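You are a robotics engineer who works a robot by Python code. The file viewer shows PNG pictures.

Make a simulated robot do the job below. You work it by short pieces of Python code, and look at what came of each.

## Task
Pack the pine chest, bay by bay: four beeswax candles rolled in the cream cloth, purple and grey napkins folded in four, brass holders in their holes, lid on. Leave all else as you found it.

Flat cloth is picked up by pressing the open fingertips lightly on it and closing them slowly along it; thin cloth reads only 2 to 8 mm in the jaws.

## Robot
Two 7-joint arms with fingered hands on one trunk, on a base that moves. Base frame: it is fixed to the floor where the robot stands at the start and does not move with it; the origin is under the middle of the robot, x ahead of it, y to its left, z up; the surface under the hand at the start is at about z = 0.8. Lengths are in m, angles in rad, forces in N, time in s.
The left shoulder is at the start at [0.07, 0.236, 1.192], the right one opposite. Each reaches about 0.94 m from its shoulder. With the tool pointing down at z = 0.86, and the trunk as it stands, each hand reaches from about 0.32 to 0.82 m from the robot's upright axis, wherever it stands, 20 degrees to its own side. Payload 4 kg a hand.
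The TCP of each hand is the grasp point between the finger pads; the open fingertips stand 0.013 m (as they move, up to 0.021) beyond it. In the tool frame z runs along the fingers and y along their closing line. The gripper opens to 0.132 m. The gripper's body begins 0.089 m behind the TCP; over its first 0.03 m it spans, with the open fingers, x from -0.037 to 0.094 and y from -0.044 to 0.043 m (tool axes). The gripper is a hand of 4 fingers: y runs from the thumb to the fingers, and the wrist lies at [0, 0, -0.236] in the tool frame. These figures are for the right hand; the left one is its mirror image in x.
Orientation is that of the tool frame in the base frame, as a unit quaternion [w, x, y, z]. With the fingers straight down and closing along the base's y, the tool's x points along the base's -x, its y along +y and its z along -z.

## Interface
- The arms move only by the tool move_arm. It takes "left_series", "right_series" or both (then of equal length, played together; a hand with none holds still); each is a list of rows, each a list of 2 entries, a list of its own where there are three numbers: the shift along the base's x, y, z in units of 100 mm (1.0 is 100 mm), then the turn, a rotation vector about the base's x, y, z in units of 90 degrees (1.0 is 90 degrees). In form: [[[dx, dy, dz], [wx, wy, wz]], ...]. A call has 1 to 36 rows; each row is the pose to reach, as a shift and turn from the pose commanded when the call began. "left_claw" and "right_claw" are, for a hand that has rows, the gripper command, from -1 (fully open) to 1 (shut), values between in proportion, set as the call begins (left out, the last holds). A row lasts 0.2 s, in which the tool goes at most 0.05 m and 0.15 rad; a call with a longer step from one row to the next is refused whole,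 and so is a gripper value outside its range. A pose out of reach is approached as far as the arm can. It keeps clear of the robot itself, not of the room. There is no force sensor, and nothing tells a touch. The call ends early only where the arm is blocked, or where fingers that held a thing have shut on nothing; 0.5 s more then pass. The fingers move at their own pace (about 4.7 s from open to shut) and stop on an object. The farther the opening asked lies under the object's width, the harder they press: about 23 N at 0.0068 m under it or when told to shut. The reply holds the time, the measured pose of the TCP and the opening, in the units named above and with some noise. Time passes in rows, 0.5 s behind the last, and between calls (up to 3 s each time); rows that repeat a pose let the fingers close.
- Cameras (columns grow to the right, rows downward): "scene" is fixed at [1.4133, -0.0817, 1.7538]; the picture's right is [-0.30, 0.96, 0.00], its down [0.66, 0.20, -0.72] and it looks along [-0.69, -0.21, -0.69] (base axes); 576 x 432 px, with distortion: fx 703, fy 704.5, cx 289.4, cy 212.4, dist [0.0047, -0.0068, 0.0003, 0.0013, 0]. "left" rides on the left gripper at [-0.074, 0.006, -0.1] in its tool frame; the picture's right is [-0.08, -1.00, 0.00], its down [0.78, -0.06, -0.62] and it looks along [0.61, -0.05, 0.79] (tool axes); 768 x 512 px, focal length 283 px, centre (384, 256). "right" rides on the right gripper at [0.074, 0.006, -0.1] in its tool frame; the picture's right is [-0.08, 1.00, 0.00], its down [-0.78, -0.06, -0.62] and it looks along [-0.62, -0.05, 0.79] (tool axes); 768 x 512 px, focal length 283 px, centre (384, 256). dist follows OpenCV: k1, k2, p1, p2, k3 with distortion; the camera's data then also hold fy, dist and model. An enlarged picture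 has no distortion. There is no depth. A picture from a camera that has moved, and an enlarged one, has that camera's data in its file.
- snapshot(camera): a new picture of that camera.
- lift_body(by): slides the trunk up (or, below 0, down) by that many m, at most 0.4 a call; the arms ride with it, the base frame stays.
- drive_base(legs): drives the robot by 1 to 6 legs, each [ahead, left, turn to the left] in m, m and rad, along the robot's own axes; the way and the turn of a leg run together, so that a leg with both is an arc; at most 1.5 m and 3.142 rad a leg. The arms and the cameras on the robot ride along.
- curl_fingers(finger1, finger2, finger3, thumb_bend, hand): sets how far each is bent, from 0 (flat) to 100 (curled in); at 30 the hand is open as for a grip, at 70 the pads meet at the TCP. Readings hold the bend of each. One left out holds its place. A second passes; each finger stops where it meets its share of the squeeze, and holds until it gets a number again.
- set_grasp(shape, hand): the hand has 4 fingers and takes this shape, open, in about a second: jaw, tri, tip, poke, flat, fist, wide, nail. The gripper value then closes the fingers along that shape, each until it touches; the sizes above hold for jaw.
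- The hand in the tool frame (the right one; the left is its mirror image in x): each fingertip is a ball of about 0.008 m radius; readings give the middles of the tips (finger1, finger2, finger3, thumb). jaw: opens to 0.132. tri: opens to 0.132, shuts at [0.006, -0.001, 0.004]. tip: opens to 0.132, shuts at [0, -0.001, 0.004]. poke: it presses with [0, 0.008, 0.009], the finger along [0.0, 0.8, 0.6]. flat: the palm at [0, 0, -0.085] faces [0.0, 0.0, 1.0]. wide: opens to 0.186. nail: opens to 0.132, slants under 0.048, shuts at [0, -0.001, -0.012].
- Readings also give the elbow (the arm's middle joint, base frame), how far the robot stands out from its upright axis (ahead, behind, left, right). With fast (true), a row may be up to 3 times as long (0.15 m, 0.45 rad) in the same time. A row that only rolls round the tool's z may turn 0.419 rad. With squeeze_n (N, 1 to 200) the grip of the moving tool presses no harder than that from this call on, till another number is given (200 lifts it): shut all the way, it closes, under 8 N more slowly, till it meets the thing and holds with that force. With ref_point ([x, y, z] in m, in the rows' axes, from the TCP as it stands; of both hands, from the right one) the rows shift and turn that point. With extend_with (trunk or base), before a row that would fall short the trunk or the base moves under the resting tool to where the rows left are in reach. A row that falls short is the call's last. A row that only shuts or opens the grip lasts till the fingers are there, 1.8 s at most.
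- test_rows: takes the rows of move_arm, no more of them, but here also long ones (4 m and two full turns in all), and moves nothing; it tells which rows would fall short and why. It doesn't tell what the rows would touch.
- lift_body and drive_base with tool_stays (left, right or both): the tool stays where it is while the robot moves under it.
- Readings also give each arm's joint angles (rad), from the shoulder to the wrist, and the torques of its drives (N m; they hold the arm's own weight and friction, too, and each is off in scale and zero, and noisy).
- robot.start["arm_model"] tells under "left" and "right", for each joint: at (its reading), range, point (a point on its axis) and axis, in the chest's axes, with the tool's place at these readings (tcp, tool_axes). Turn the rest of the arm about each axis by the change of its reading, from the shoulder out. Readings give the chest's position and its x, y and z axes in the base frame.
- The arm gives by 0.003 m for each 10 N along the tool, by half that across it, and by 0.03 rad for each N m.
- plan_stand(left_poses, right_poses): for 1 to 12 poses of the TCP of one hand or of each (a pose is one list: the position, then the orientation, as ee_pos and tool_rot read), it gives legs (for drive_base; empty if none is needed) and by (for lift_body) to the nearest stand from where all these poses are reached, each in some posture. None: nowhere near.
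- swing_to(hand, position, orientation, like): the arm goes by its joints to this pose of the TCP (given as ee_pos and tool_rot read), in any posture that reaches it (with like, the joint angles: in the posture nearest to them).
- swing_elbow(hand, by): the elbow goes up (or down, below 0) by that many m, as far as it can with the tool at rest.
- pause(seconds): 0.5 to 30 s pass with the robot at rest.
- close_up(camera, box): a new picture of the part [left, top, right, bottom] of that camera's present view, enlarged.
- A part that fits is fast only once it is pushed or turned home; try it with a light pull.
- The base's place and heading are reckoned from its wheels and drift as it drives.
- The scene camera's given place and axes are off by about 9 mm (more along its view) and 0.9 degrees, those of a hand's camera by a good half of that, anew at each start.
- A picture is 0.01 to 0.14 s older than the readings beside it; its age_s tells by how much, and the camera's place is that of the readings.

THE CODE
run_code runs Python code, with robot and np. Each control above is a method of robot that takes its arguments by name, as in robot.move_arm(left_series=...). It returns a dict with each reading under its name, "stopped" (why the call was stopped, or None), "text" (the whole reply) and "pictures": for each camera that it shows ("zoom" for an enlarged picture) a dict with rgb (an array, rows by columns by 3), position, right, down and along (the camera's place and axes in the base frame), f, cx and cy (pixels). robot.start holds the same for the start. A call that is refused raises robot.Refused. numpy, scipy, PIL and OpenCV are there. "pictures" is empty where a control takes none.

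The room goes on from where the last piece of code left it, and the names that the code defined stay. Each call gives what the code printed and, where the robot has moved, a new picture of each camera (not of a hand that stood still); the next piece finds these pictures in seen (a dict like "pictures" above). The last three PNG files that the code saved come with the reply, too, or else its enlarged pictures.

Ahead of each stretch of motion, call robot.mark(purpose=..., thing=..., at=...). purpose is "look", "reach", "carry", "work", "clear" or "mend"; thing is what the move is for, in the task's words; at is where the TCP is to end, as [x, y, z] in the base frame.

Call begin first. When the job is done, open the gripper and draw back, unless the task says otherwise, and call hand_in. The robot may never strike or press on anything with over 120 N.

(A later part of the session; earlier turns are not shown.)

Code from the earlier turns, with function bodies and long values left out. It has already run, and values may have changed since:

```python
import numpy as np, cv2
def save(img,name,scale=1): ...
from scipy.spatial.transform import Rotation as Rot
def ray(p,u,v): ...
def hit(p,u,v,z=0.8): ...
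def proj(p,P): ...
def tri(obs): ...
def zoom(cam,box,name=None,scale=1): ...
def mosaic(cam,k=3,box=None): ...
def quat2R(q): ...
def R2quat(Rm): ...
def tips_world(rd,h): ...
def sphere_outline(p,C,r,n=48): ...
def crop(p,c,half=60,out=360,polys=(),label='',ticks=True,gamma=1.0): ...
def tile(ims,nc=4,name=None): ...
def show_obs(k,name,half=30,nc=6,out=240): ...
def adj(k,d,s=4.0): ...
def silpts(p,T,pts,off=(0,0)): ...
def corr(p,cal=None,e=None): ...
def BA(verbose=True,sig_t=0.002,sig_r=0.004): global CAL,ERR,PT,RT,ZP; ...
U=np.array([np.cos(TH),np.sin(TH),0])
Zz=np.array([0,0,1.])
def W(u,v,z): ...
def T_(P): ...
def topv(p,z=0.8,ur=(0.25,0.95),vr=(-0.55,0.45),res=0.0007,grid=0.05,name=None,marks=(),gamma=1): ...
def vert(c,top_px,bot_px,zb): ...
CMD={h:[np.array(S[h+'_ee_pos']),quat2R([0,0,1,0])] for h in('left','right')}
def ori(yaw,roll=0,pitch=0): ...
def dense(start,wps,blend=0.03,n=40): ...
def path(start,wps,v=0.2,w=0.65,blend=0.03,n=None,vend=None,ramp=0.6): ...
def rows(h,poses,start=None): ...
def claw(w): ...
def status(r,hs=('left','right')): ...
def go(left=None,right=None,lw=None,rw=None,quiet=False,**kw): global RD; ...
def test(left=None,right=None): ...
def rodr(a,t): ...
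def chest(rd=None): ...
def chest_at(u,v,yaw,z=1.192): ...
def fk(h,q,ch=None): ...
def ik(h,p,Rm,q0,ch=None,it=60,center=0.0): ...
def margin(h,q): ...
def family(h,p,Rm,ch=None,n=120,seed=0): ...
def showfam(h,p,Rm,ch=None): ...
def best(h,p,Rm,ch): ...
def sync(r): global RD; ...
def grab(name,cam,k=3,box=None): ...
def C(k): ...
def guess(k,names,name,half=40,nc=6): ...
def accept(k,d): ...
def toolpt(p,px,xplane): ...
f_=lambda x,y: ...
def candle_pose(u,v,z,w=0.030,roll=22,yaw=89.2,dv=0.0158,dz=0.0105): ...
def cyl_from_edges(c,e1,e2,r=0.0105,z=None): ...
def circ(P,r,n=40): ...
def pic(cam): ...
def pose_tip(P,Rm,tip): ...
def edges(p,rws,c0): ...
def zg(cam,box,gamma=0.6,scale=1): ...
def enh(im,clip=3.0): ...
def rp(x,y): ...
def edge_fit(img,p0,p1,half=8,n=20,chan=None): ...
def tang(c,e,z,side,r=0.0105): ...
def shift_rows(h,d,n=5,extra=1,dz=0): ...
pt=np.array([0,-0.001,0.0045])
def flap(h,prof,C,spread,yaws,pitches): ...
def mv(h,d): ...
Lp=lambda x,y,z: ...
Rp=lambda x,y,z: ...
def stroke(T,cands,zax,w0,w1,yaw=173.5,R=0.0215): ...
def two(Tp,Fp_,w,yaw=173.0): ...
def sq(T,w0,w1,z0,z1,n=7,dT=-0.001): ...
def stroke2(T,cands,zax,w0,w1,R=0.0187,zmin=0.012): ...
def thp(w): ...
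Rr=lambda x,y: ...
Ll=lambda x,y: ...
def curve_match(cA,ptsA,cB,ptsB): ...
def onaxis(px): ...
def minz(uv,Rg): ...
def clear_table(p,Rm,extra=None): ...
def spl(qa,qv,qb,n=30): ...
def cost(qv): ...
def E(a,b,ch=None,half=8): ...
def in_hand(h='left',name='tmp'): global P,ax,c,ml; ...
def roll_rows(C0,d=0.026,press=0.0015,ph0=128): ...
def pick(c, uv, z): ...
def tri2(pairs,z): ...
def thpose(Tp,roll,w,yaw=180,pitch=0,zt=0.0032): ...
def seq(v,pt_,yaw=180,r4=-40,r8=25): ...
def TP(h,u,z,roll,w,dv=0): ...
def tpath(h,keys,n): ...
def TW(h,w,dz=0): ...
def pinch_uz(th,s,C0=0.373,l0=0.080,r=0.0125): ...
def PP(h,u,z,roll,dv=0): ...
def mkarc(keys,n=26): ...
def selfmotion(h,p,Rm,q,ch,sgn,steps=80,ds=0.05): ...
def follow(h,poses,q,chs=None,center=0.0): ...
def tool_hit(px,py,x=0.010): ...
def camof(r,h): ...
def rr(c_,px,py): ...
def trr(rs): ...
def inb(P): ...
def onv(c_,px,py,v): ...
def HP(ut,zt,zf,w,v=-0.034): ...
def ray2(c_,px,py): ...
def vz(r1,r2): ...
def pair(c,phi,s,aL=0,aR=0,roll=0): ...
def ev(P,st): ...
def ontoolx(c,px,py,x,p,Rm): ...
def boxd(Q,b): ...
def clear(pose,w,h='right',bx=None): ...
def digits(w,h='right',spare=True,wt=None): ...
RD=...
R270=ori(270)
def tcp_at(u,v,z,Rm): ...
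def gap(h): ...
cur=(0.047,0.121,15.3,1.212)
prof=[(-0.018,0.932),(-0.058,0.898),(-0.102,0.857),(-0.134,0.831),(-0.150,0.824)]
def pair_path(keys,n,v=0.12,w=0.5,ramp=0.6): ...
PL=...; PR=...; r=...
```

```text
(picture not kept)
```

```python
c0=(T_(CMD['left'][0]+CMD['left'][1]@pt)+T_(CMD['right'][0]+CMD['right'][1]@pt))/2;print(c0)
PL1=path(CMD['left'],[mv('left',(0,-0.042,0.0))],v=0.03,n=8,ramp=0.8)
PR1=path(CMD['right'],[mv('right',(0,-0.042,0.0))],v=0.03,n=8,ramp=0.8)
ph0=180-np.degrees(np.arctan2(0.003,0.2125))
keys=[(c0[0],c0[1]-0.042,c0[2],180,0.2125,0,0,0),(0.468,0.078,0.86,174,0.21,2,2,0),(0.467,0.135,0.872,120,0.14,9,12,0),(0.467,0.165,0.856,90,0.088,9,14,0)]
PL2,PR2=pair_path(keys,17)
r=test(left=PL1+PL2,right=PR1+PR2)
if 'fall short' not in r['text']:
    robot.mark(purpose='clear',thing='purple napkin',at=[float(x) for x in PR1[-1][0]])
    go(left=PL1,right=PR1,lw=0.05,rw=0.05,quiet=True)
    p_=robot.snapshot(camera='right')['pictures']['right']['rgb'];save(p_,'a.png')
    robot.mark(purpose='reach',thing='purple napkin',at=[float(x) for x in PR2[-1][0]])
    go(left=PL2,right=PR2)
    save(zg('scene',[380,160,576,320],0.9,1),'b.png',1.5)
```

```text
[0.4678 0.118  0.8195]
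every row is in reach
left fingertips at the last pose, as now bent (base frame): [[0.437, 0.116, 0.853], [0.501, 0.073, 0.855], [0.425, 0.072, 0.86], [0.517, 0.069, 0.857]]
right fingertips at the last pose, as now bent (base frame): [[0.4, -0.013, 0.851], [0.475, -0.01, 0.855], [0.412, 0.03, 0.864], [0.492, -0.016, 0.857]]
left uvz [0.4663 0.2093 0.8606] err mm [ 0.3 -0.4  0.2] deg [ 0.1 -0.   0.1] w 0.0504 bend [1.0, 55.0, 0.0, 55.0] q [ 1.92  0.16 -2.12  1.93 -0.85  0.18 -0.09]
right uvz [0.4665 0.1196 0.8606] err mm [ 0.5 -0.3  0.2] deg [0.  0.5 0. ] w 0.0492 bend [0.0, 55.0, 1.0, 55.0] q [ 1.77  0.75 -1.98  2.28 -1.02 -0.11  0.16]
t 545.7 stopped None base [0.0785, 0.1029, -0.013] chest z 1.2119
at 546 s; pictures: scene, right, left, a.png, b.png
```

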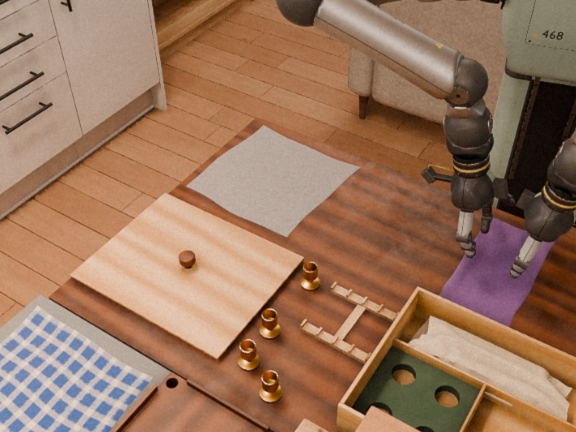

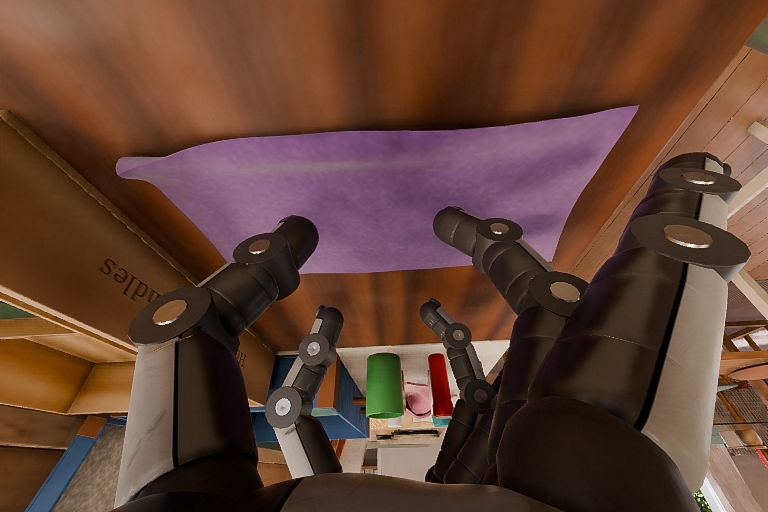

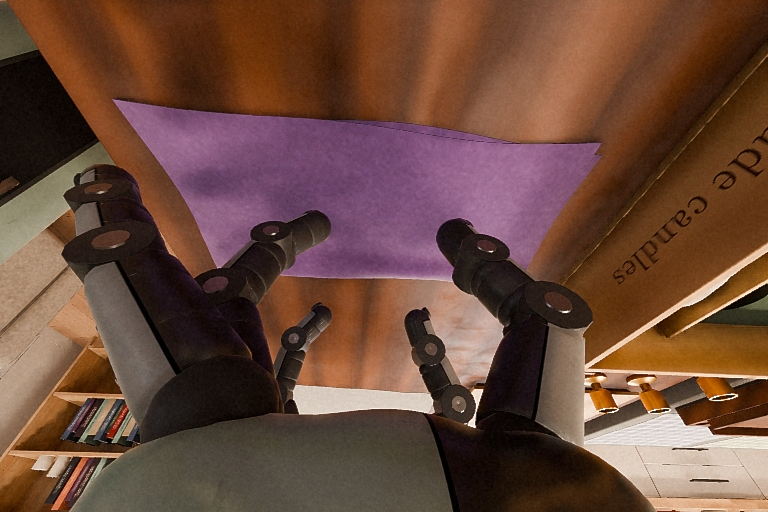

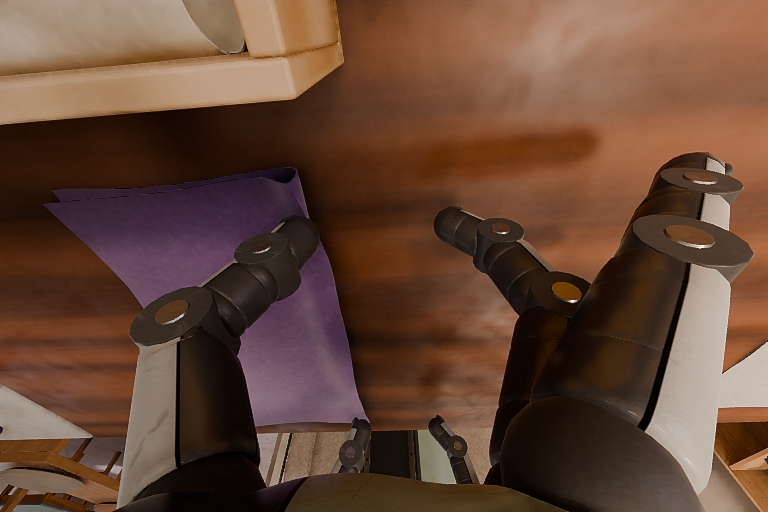

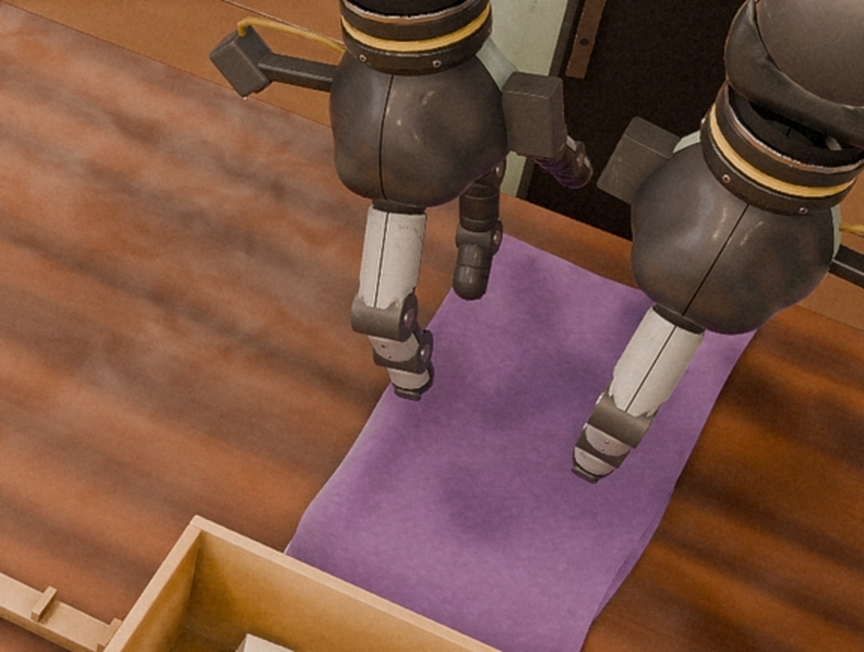

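```python
mL=grab('p2L','left',2);mR=grab('p2R','right',2);cL=corr(mL);cR=corr(mR)
for n,c,pts in [('R',cR,[(117,168),(639,106),(380,130),(380,272)]),('L',cL,[(114,99),(600,143),(601,156),(370,122),(370,279)])]:
    print(n,[T_(hit(c,(a+0.5)*2-0.5,(b+0.5)*2-0.5,0.803)).round(4).tolist() for a,b in pts])
a=topv(cL,0.803,(0.30,0.63),(0.05,0.30),res=0.0004,gamma=0.8,marks=[(0.467,0.209),(0.467,0.121)])
b=topv(cR,0.803,(0.30,0.63),(0.05,0.30),res=0.0004,gamma=0.8,marks=[(0.467,0.209),(0.467,0.121)])
save(np.concatenate([a,b],1),'a.png')
```

```text
R [[0.6084, 0.1128, 0.803], [0.3371, 0.1023, 0.803], [0.4623, 0.1036, 0.803], [0.4727, 0.2291, 0.803]]
L [[0.3272, 0.2382, 0.803], [0.5845, 0.2364, 0.803], [0.5899, 0.2291, 0.803], [0.4564, 0.2374, 0.803], [0.4621, 0.1041, 0.803]]
at 546 s; pictures: a.png
```

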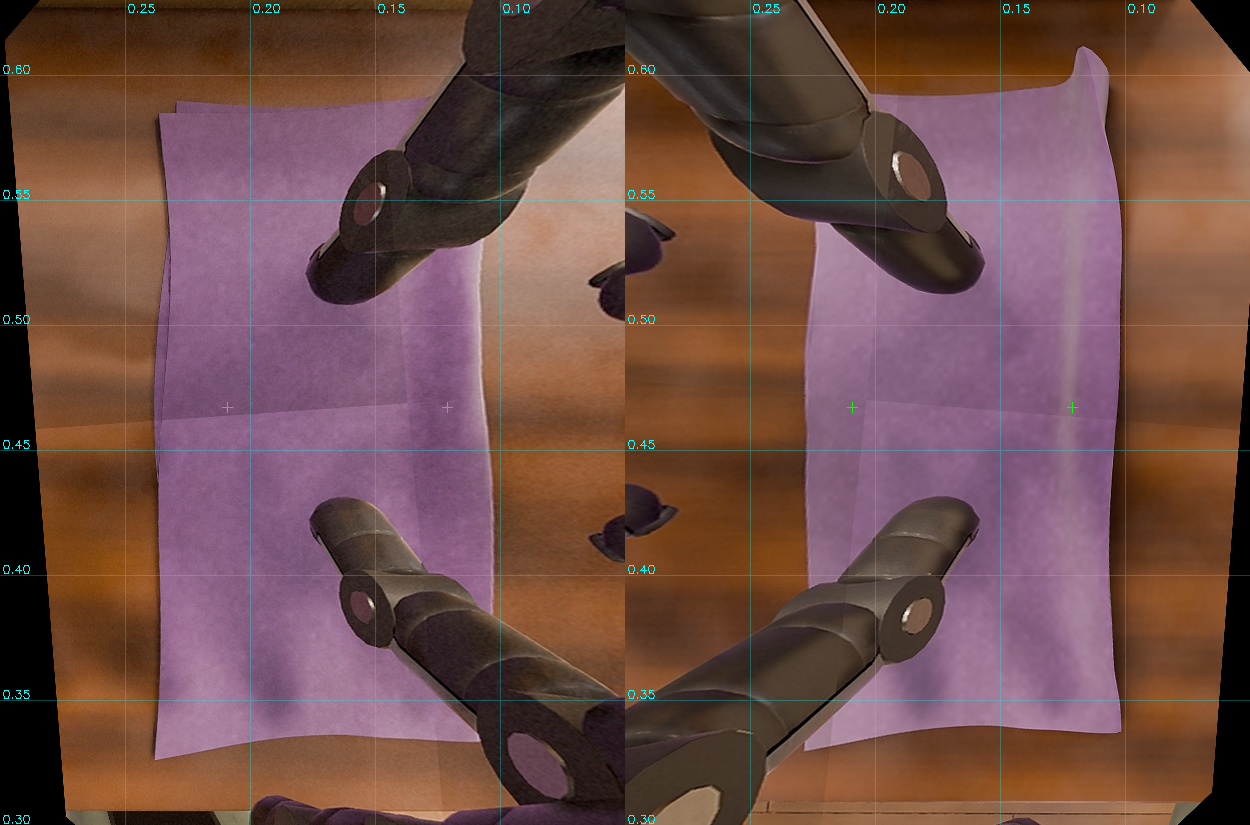

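```python
RL2=ori(180,0,9);RR2=ori(180,0,-14)
gL=pose_tip(W(0.459,0.2125,0.8085),RL2,pt);gR=pose_tip(W(0.466,0.1245,0.8088),RR2,pt)
PL=path(CMD['left'],[(gL[0]+0.018*Zz,RL2),gL],v=0.09,vend=(0.02,0.008),n=8,blend=0.01)
PR=path(CMD['right'],[(gR[0]+0.018*Zz,RR2),gR],v=0.09,vend=(0.02,0.008),n=8,blend=0.01)
r=test(left=PL,right=PR)
if 'fall short' not in r['text']:
    robot.mark(purpose='reach',thing='purple napkin',at=[float(x) for x in gR[0]])
    go(left=PL,right=PR)
    for h in CMD: print(RD[h+'_fingertips'],[T_(t) for t in tips_world(RD,h)])
    save(np.concatenate([zg('left',[234,140,534,340],0.7),zg('right',[234,140,534,340],0.7)],1),'a.png')
```

```text
every row is in reach
left fingertips at the last pose, as now bent (base frame): [[0.407, 0.13, 0.821], [0.466, 0.087, 0.808], [0.394, 0.087, 0.828], [0.532, 0.068, 0.809]]
right fingertips at the last pose, as now bent (base frame): [[0.375, -0.006, 0.82], [0.45, 0.0, 0.809], [0.388, 0.037, 0.831], [0.515, -0.019, 0.81]]
left uvz [0.4575 0.2133 0.8142] err mm [-0.5  0.1  1.3] deg [0.1 0.1 0.1] w 0.0504 bend [1.0, 55.0, 0.0, 55.0] q [ 1.84  0.14 -2.18  1.91 -0.79  0.09 -0.12]
right uvz [0.4649 0.123  0.8148] err mm [-0.1 -0.4  1.6] deg [-0.   0.2  0.1] w 0.0496 bend [0.0, 55.0, 1.0, 55.0] q [ 1.66  0.72 -2.02  2.21 -0.96 -0.21  0.09]
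t 547.8 stopped None base [0.0785, 0.1029, -0.013] chest z 1.2128
[[-0.0227, 0.1033, -0.0121], [-0.0003, 0.0325, 0.0045], [0.0236, 0.1023, -0.0119], [0.0002, -0.0344, 0.0033]] [array([0.3542, 0.2374, 0.8228]), array([0.425 , 0.2128, 0.8097]), array([0.3553, 0.1916, 0.8297]), array([0.4919, 0.2126, 0.8109])]
[[0.0232, 0.1032, -0.0116], [-0.0001, 0.0333, 0.0052], [-0.0234, 0.1017, -0.0119], [-0.0001, -0.0353, 0.0044]] [array([0.3618, 0.0976, 0.8209]), array([0.4316, 0.1243, 0.8099]), array([0.3633, 0.1427, 0.8324]), array([0.5002, 0.1242, 0.8104])]
at 548 s; pictures: scene, right, left, a.png
```

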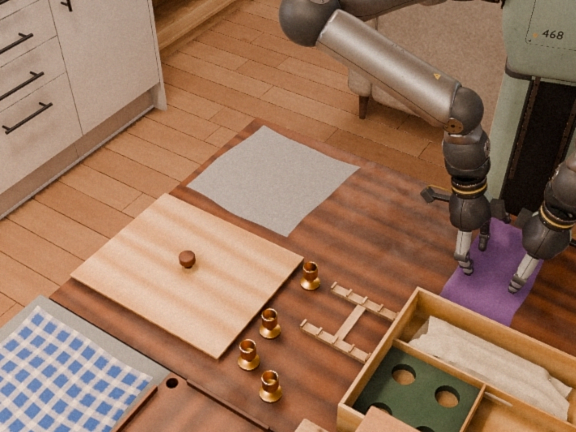

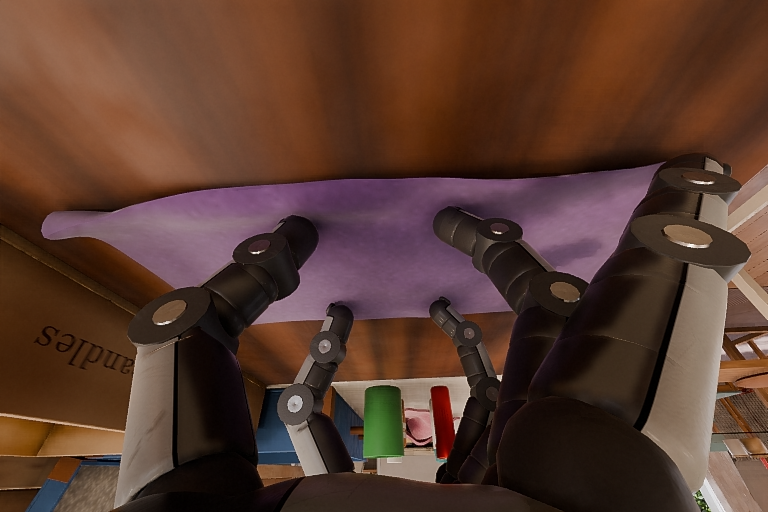

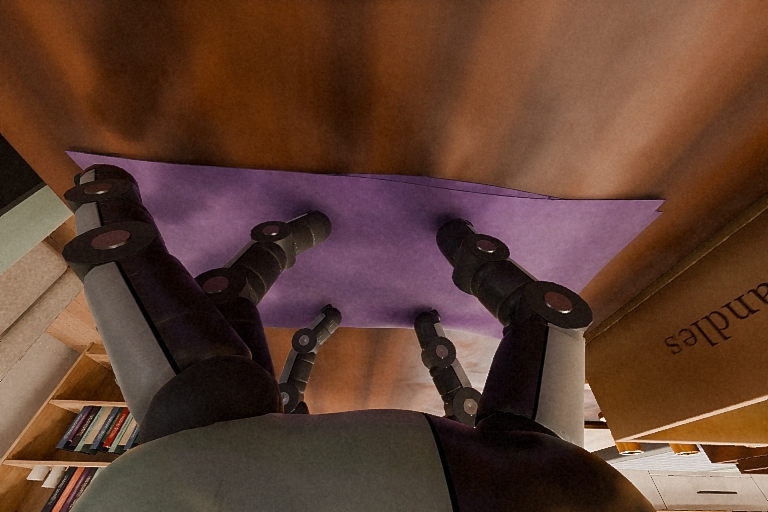

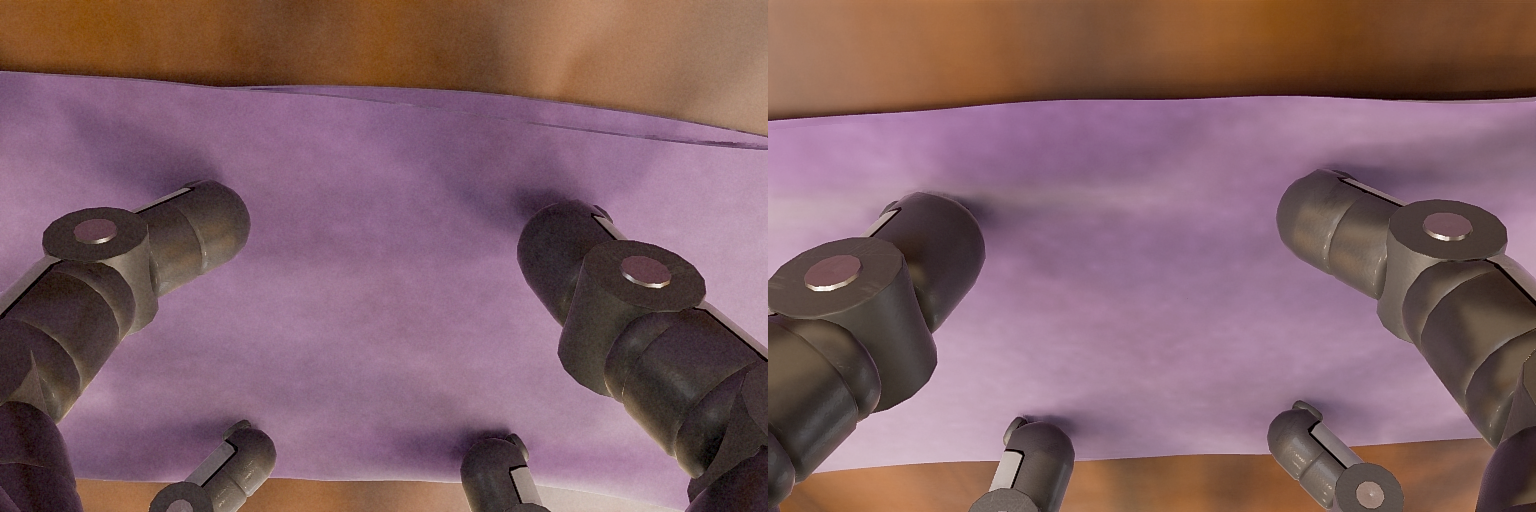

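```python
gL=pose_tip(W(0.459,0.2125,0.8072),RL2,pt);gR=pose_tip(W(0.466,0.1245,0.8074),RR2,pt)
robot.mark(purpose='work',thing='purple napkin',at=[float(x) for x in gR[0]])
go(left=[gL]*10,right=[gR]*10,lw=0,rw=0,squeeze_n=12)
for h in CMD: print(gap(h),RD[h+'_fingertips'],[T_(t) for t in tips_world(RD,h)[[1,3]]])
save(np.concatenate([zg('left',[234,110,534,310],0.7),zg('right',[234,110,534,310],0.7)],1),'a.png')
save(zg('scene',[420,200,576,330],0.9,1),'b.png',1.5)
```

```text
left uvz [0.4587 0.2127 0.8148] err mm [ 0.7 -0.5  3.2] deg [ 0.1 -0.3  0.1] w 0.0 bend [1.0, 69.0, 0.0, 70.0] q [ 1.84  0.14 -2.18  1.91 -0.79  0.08 -0.12]
right uvz [0.4658 0.1234 0.8157] err mm [ 0.8 -0.   3.9] deg [0.2 0.1 0.1] w 0.0 bend [0.0, 70.0, 1.0, 69.0] q [ 1.66  0.72 -2.02  2.21 -0.96 -0.21  0.09]
t 550.3 stopped None base [0.0785, 0.1029, -0.013] chest z 1.2129
0.0204 [[-0.0227, 0.1033, -0.0121], [0.0006, 0.0097, 0.0064], [0.0236, 0.1023, -0.0119], [-0.0004, -0.0105, 0.0039]] [array([0.4491, 0.2111, 0.8085]), array([0.4693, 0.2125, 0.8109])]
0.0199 [[0.0232, 0.1032, -0.0116], [-0.0004, 0.0062, 0.0073], [-0.0234, 0.1017, -0.0119], [-0.0003, -0.0133, 0.0034]] [array([0.4596, 0.1255, 0.8087]), array([0.4791, 0.1245, 0.8125])]
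at 550 s; pictures: scene, right, left, a.png, b.png
```

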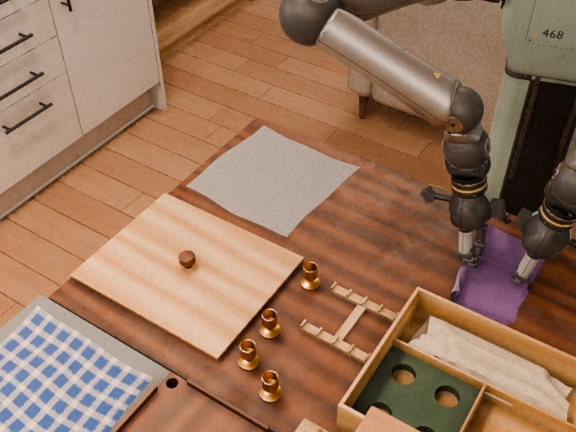

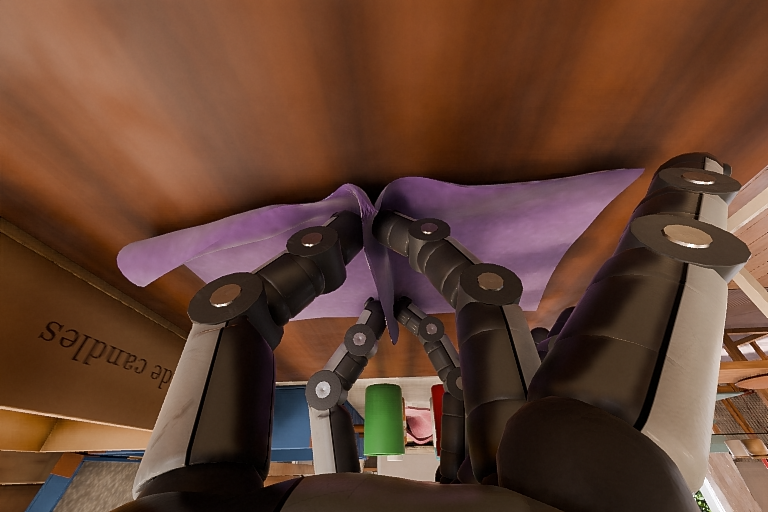

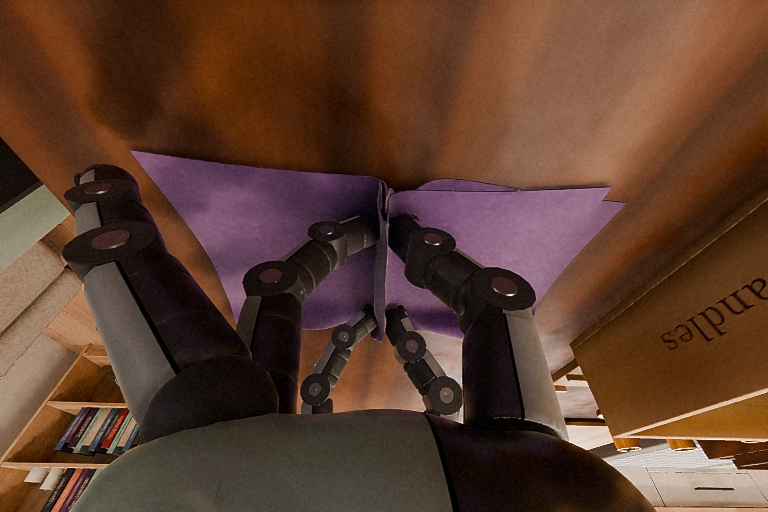

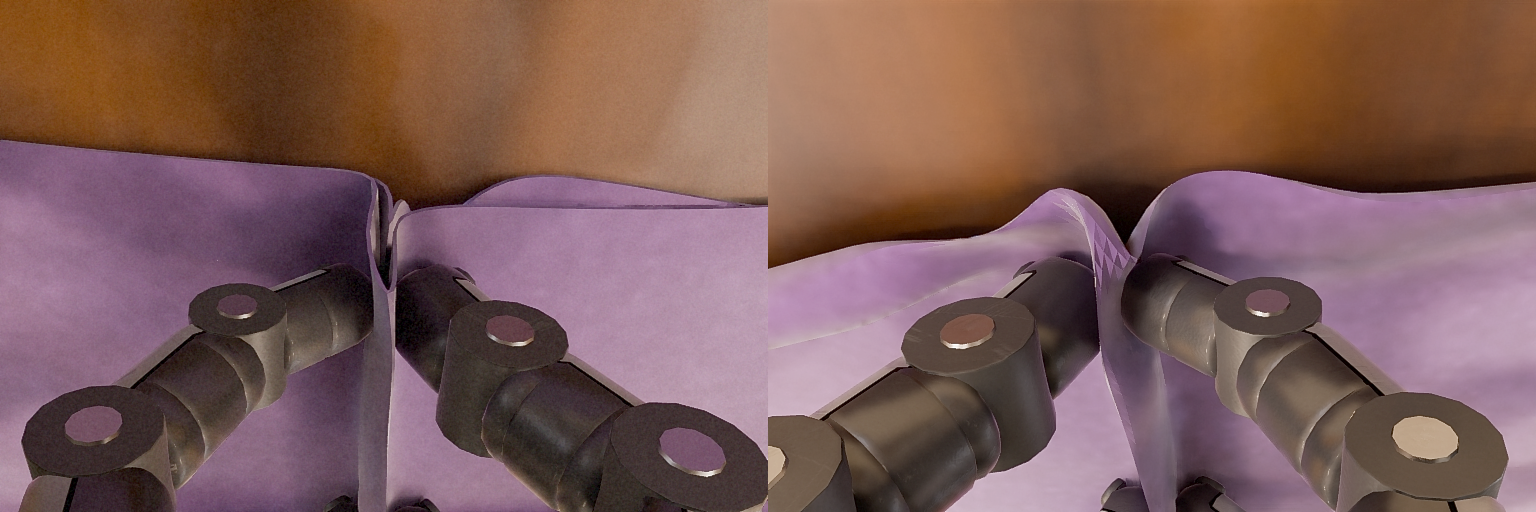

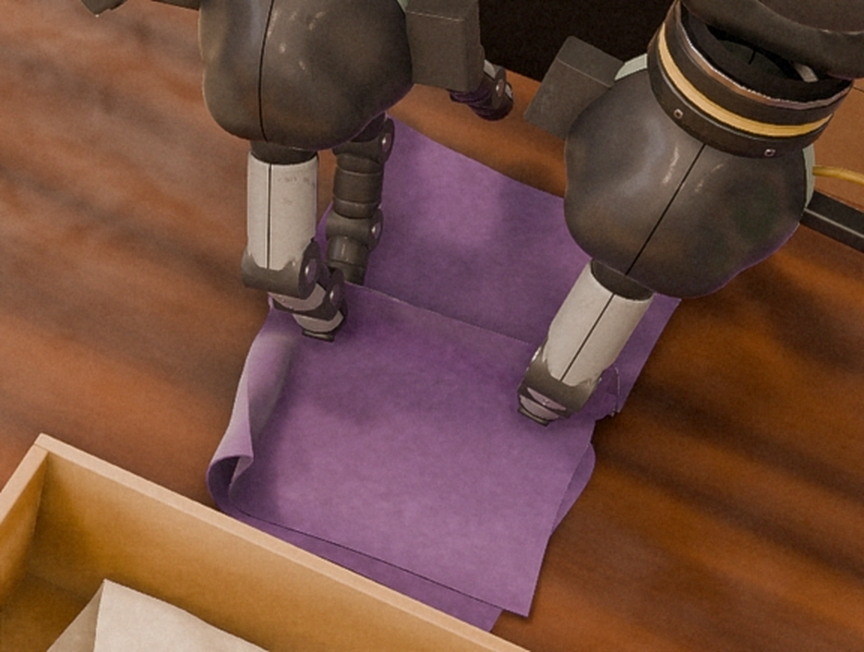

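```python
PL=path(CMD['left'],[mv('left',(0,0,0.10)),mv('left',(0.02,0.01,0.155))],v=0.09,n=13)
PR=path(CMD['right'],[mv('right',(0,0,0.10)),mv('right',(0.02,0.01,0.155))],v=0.09,n=13)
r=test(left=PL,right=PR)
if 'fall short' not in r['text']:
    robot.mark(purpose='work',thing='purple napkin',at=[float(x) for x in PR[-1][0]])
    go(left=PL,right=PR)
    for h in CMD: print(gap(h),RD[h+'_fingertips'])
    save(np.concatenate([zg('left',[204,20,564,300],0.7),zg('right',[204,20,564,300],0.7)],1),'a.png')
    save(zg('scene',[420,170,576,320],0.9,1),'b.png',1.5)
```

```text
every row is in reach
left fingertips at the last pose, as now bent (base frame): [[0.429, 0.134, 0.975], [0.512, 0.084, 0.961], [0.416, 0.091, 0.982], [0.529, 0.079, 0.962]]
right fingertips at the last pose, as now bent (base frame): [[0.397, -0.002, 0.973], [0.498, -0.002, 0.96], [0.41, 0.041, 0.985], [0.515, -0.008, 0.962]]
left uvz [0.478  0.223  0.9666] err mm [ 0.  -0.2 -0. ] deg [ 0.1 -0.   0.3] w 0.0 bend [24.0, 69.0, 24.0, 70.0] q [ 2.12  0.25 -2.02  1.96 -0.93  0.4  -0.09]
right uvz [0.4856 0.1334 0.9671] err mm [0.6 0.  0.3] deg [-0.1  0.2 -0. ] w 0.0 bend [24.0, 71.0, 24.0, 70.0] q [ 1.98  0.74 -1.84  2.27 -1.14  0.18  0.25]
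t 553.6 stopped None base [0.0785, 0.1029, -0.013] chest z 1.213
0.018 [[-0.0229, 0.0798, 0.0029], [0.0001, 0.0088, 0.0057], [0.0235, 0.0803, 0.0038], [-0.0003, -0.0092, 0.0046]]
0.0173 [[0.023, 0.0807, 0.0021], [-0.0002, 0.0049, 0.0055], [-0.0238, 0.0806, 0.0036], [0.0004, -0.0123, 0.0037]]
at 555 s; pictures: scene, right, left, a.png, b.png
```

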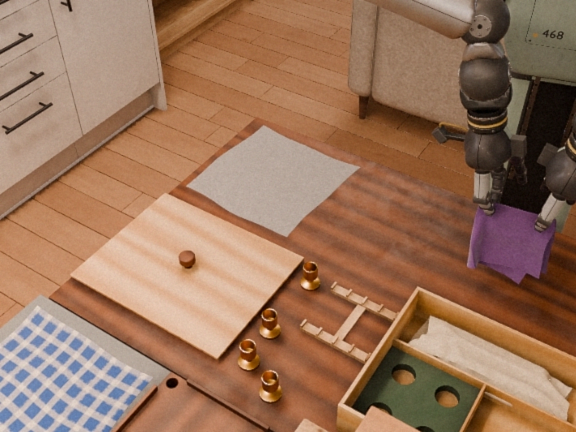

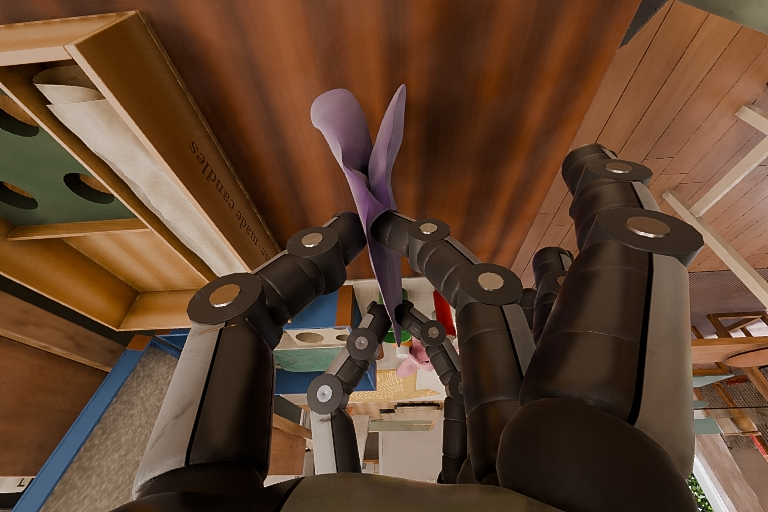

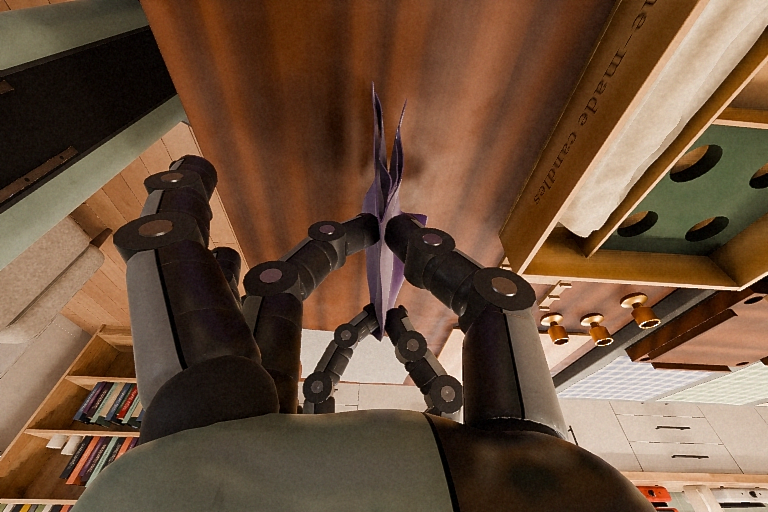

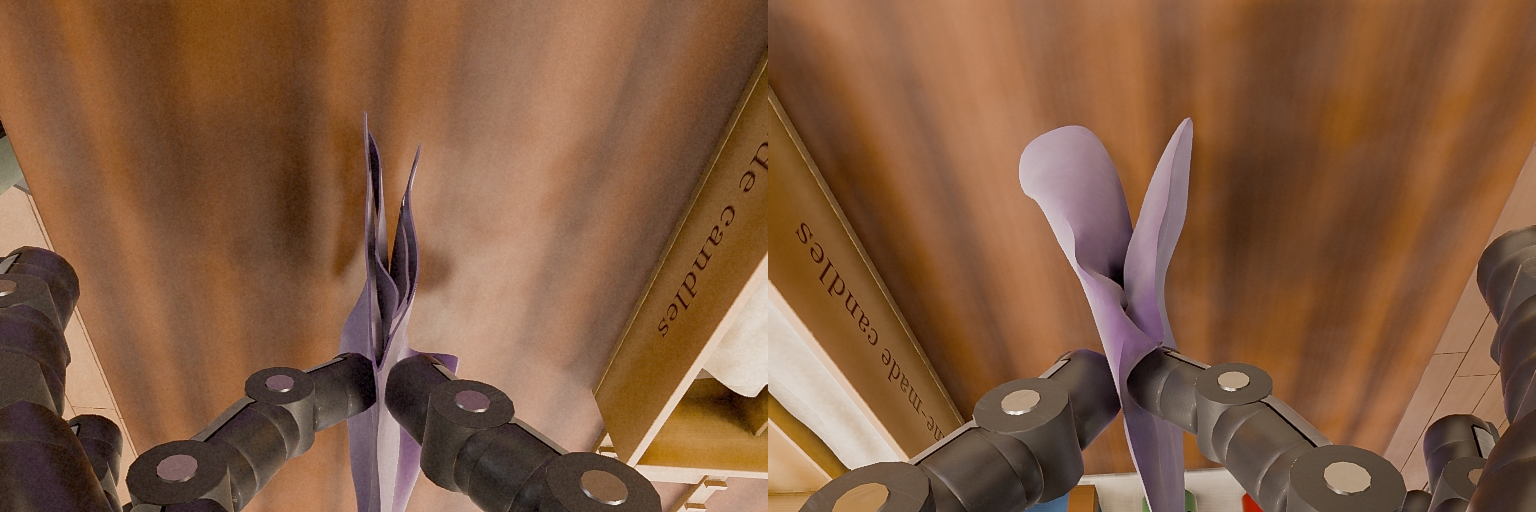

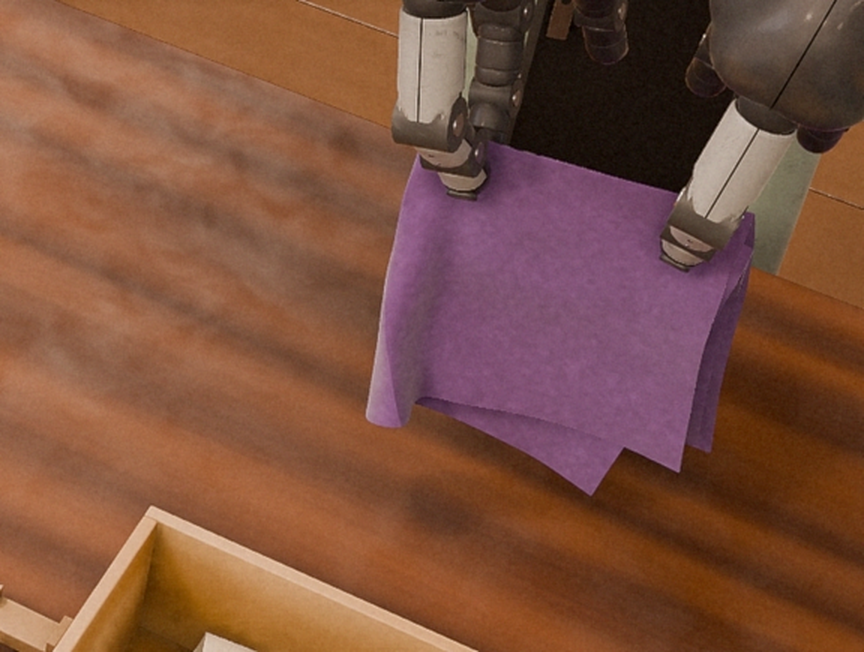

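```python
save(zg('left',[310,70,460,270],0.55,1),'a.png',2)
save(zg('scene',[455,195,570,290],0.7,1),'b.png',2)
save(zg('right',[290,70,440,350],0.7,1),'c.png',1.6)
```

```text
at 555 s; pictures: a.png, b.png, c.png
```

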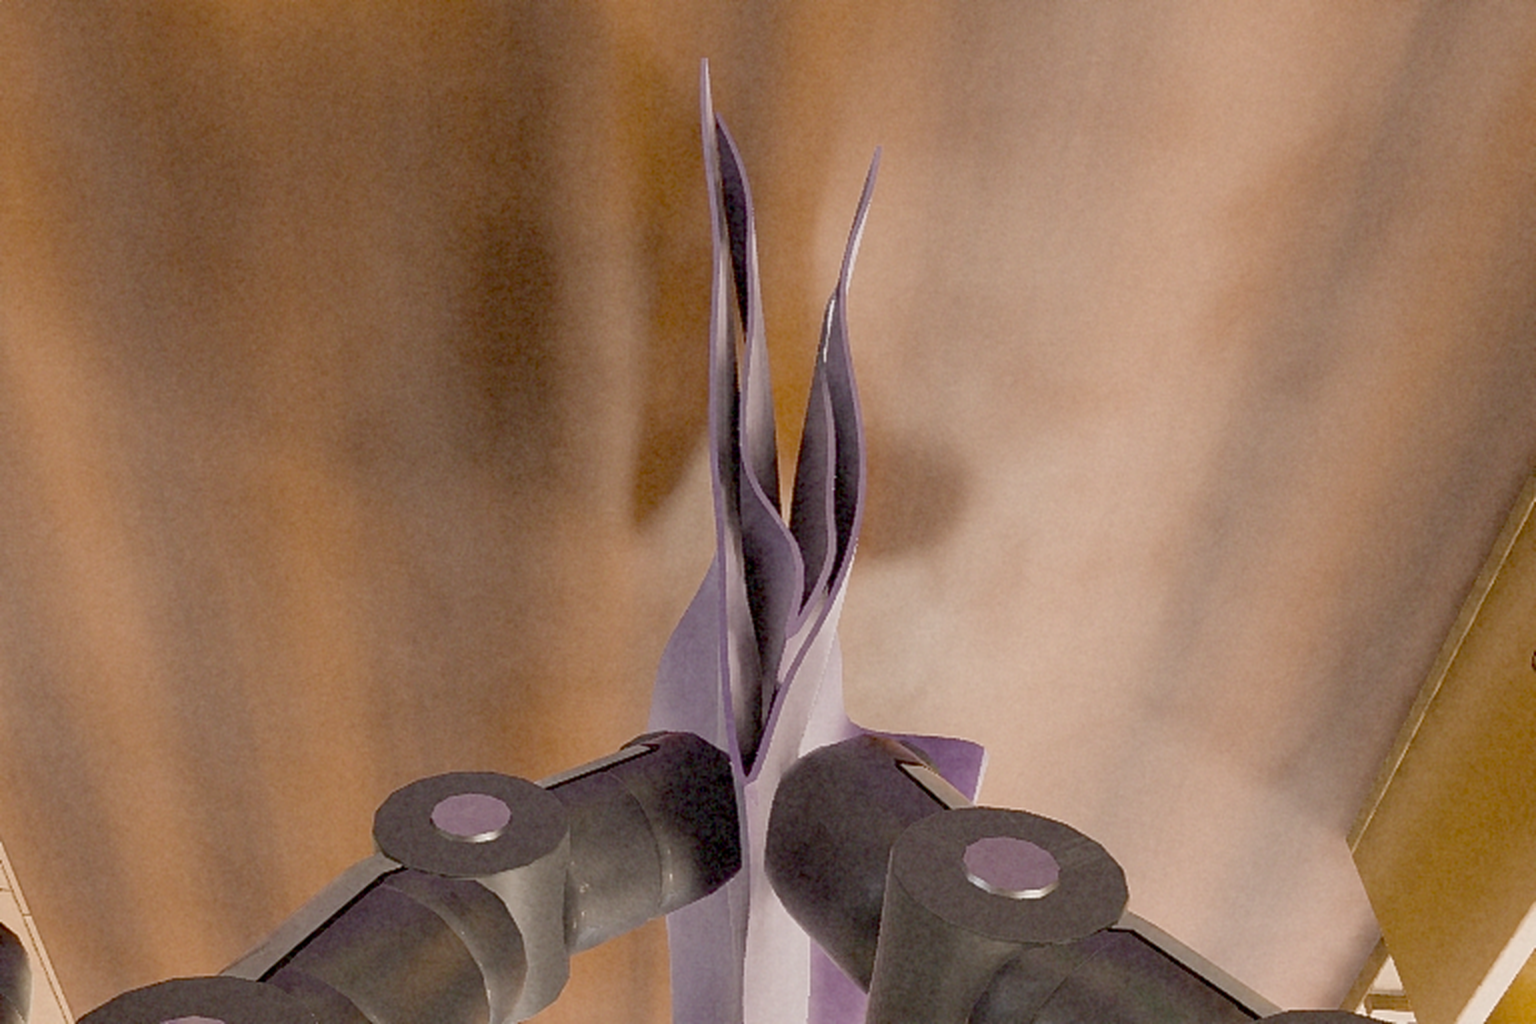

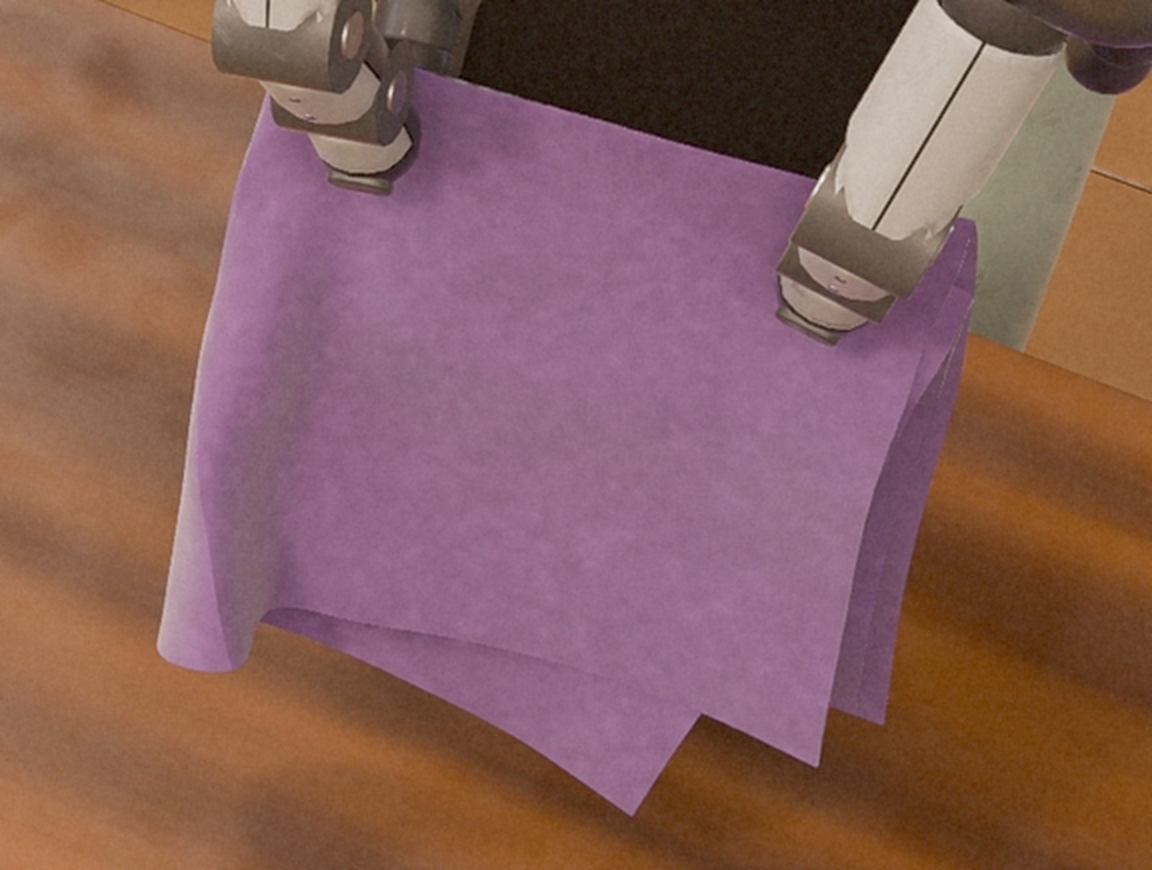

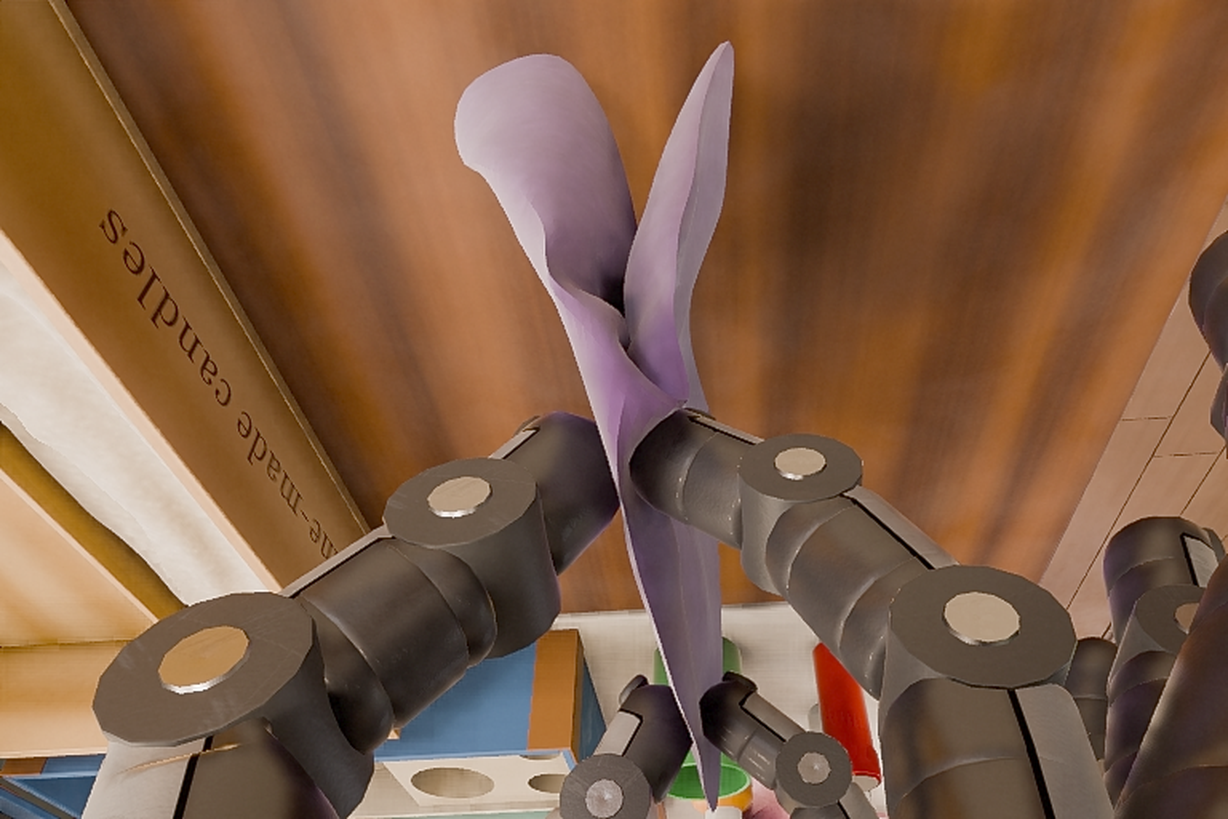

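```python
zs=zoom('scene',[455,195,570,290]);zs['cam']='scene';zsc=corr(zs)
zl=zoom('left',[310,70,460,270]);zl['cam']='left';zlc=corr(zl)
def onu(c,px,py,u):
    o,d=ray(c,px,py);return T_(o+d*(u-o@U)/(d@U))
for n,a,b in [('far outer',(819,766),(878,147)),('near outer',(884,724),(705,58)),('apex',(965,220),(748,780))]:
    X,e=tri([(zsc,a[0]/2,a[1]/2),(zlc,b[0]/2,b[1]/2)]);print(n,T_(X),np.round(e,4))
for u in (0.48,0.49,0.5): print(u,'inner',onu(zsc,633/2,815/2,u),'spine corner',onu(zsc,165/2,655/2,u))
mL=grab('p3L','left',3);mR=grab('p3R','right',3)
save((255*(mL['rgb'][150:1300,1300:2304]/255.)**0.7).astype(np.uint8),'a.png',1)
```

```text
far outer [0.4905 0.2448 0.8538] [0.0016 0.0016]
near outer [0.4669 0.2513 0.8471] [0.0018 0.0018]
apex [0.4748 0.2358 0.9756] [0.0025 0.0025]
0.48 inner [0.48   0.2134 0.812 ] spine corner [0.48   0.1188 0.8019]
0.49 inner [0.49   0.2146 0.8224] spine corner [0.49   0.121  0.8124]
0.5 inner [0.5    0.2158 0.8328] spine corner [0.5    0.1232 0.8229]
at 555 s; pictures: a.png
```

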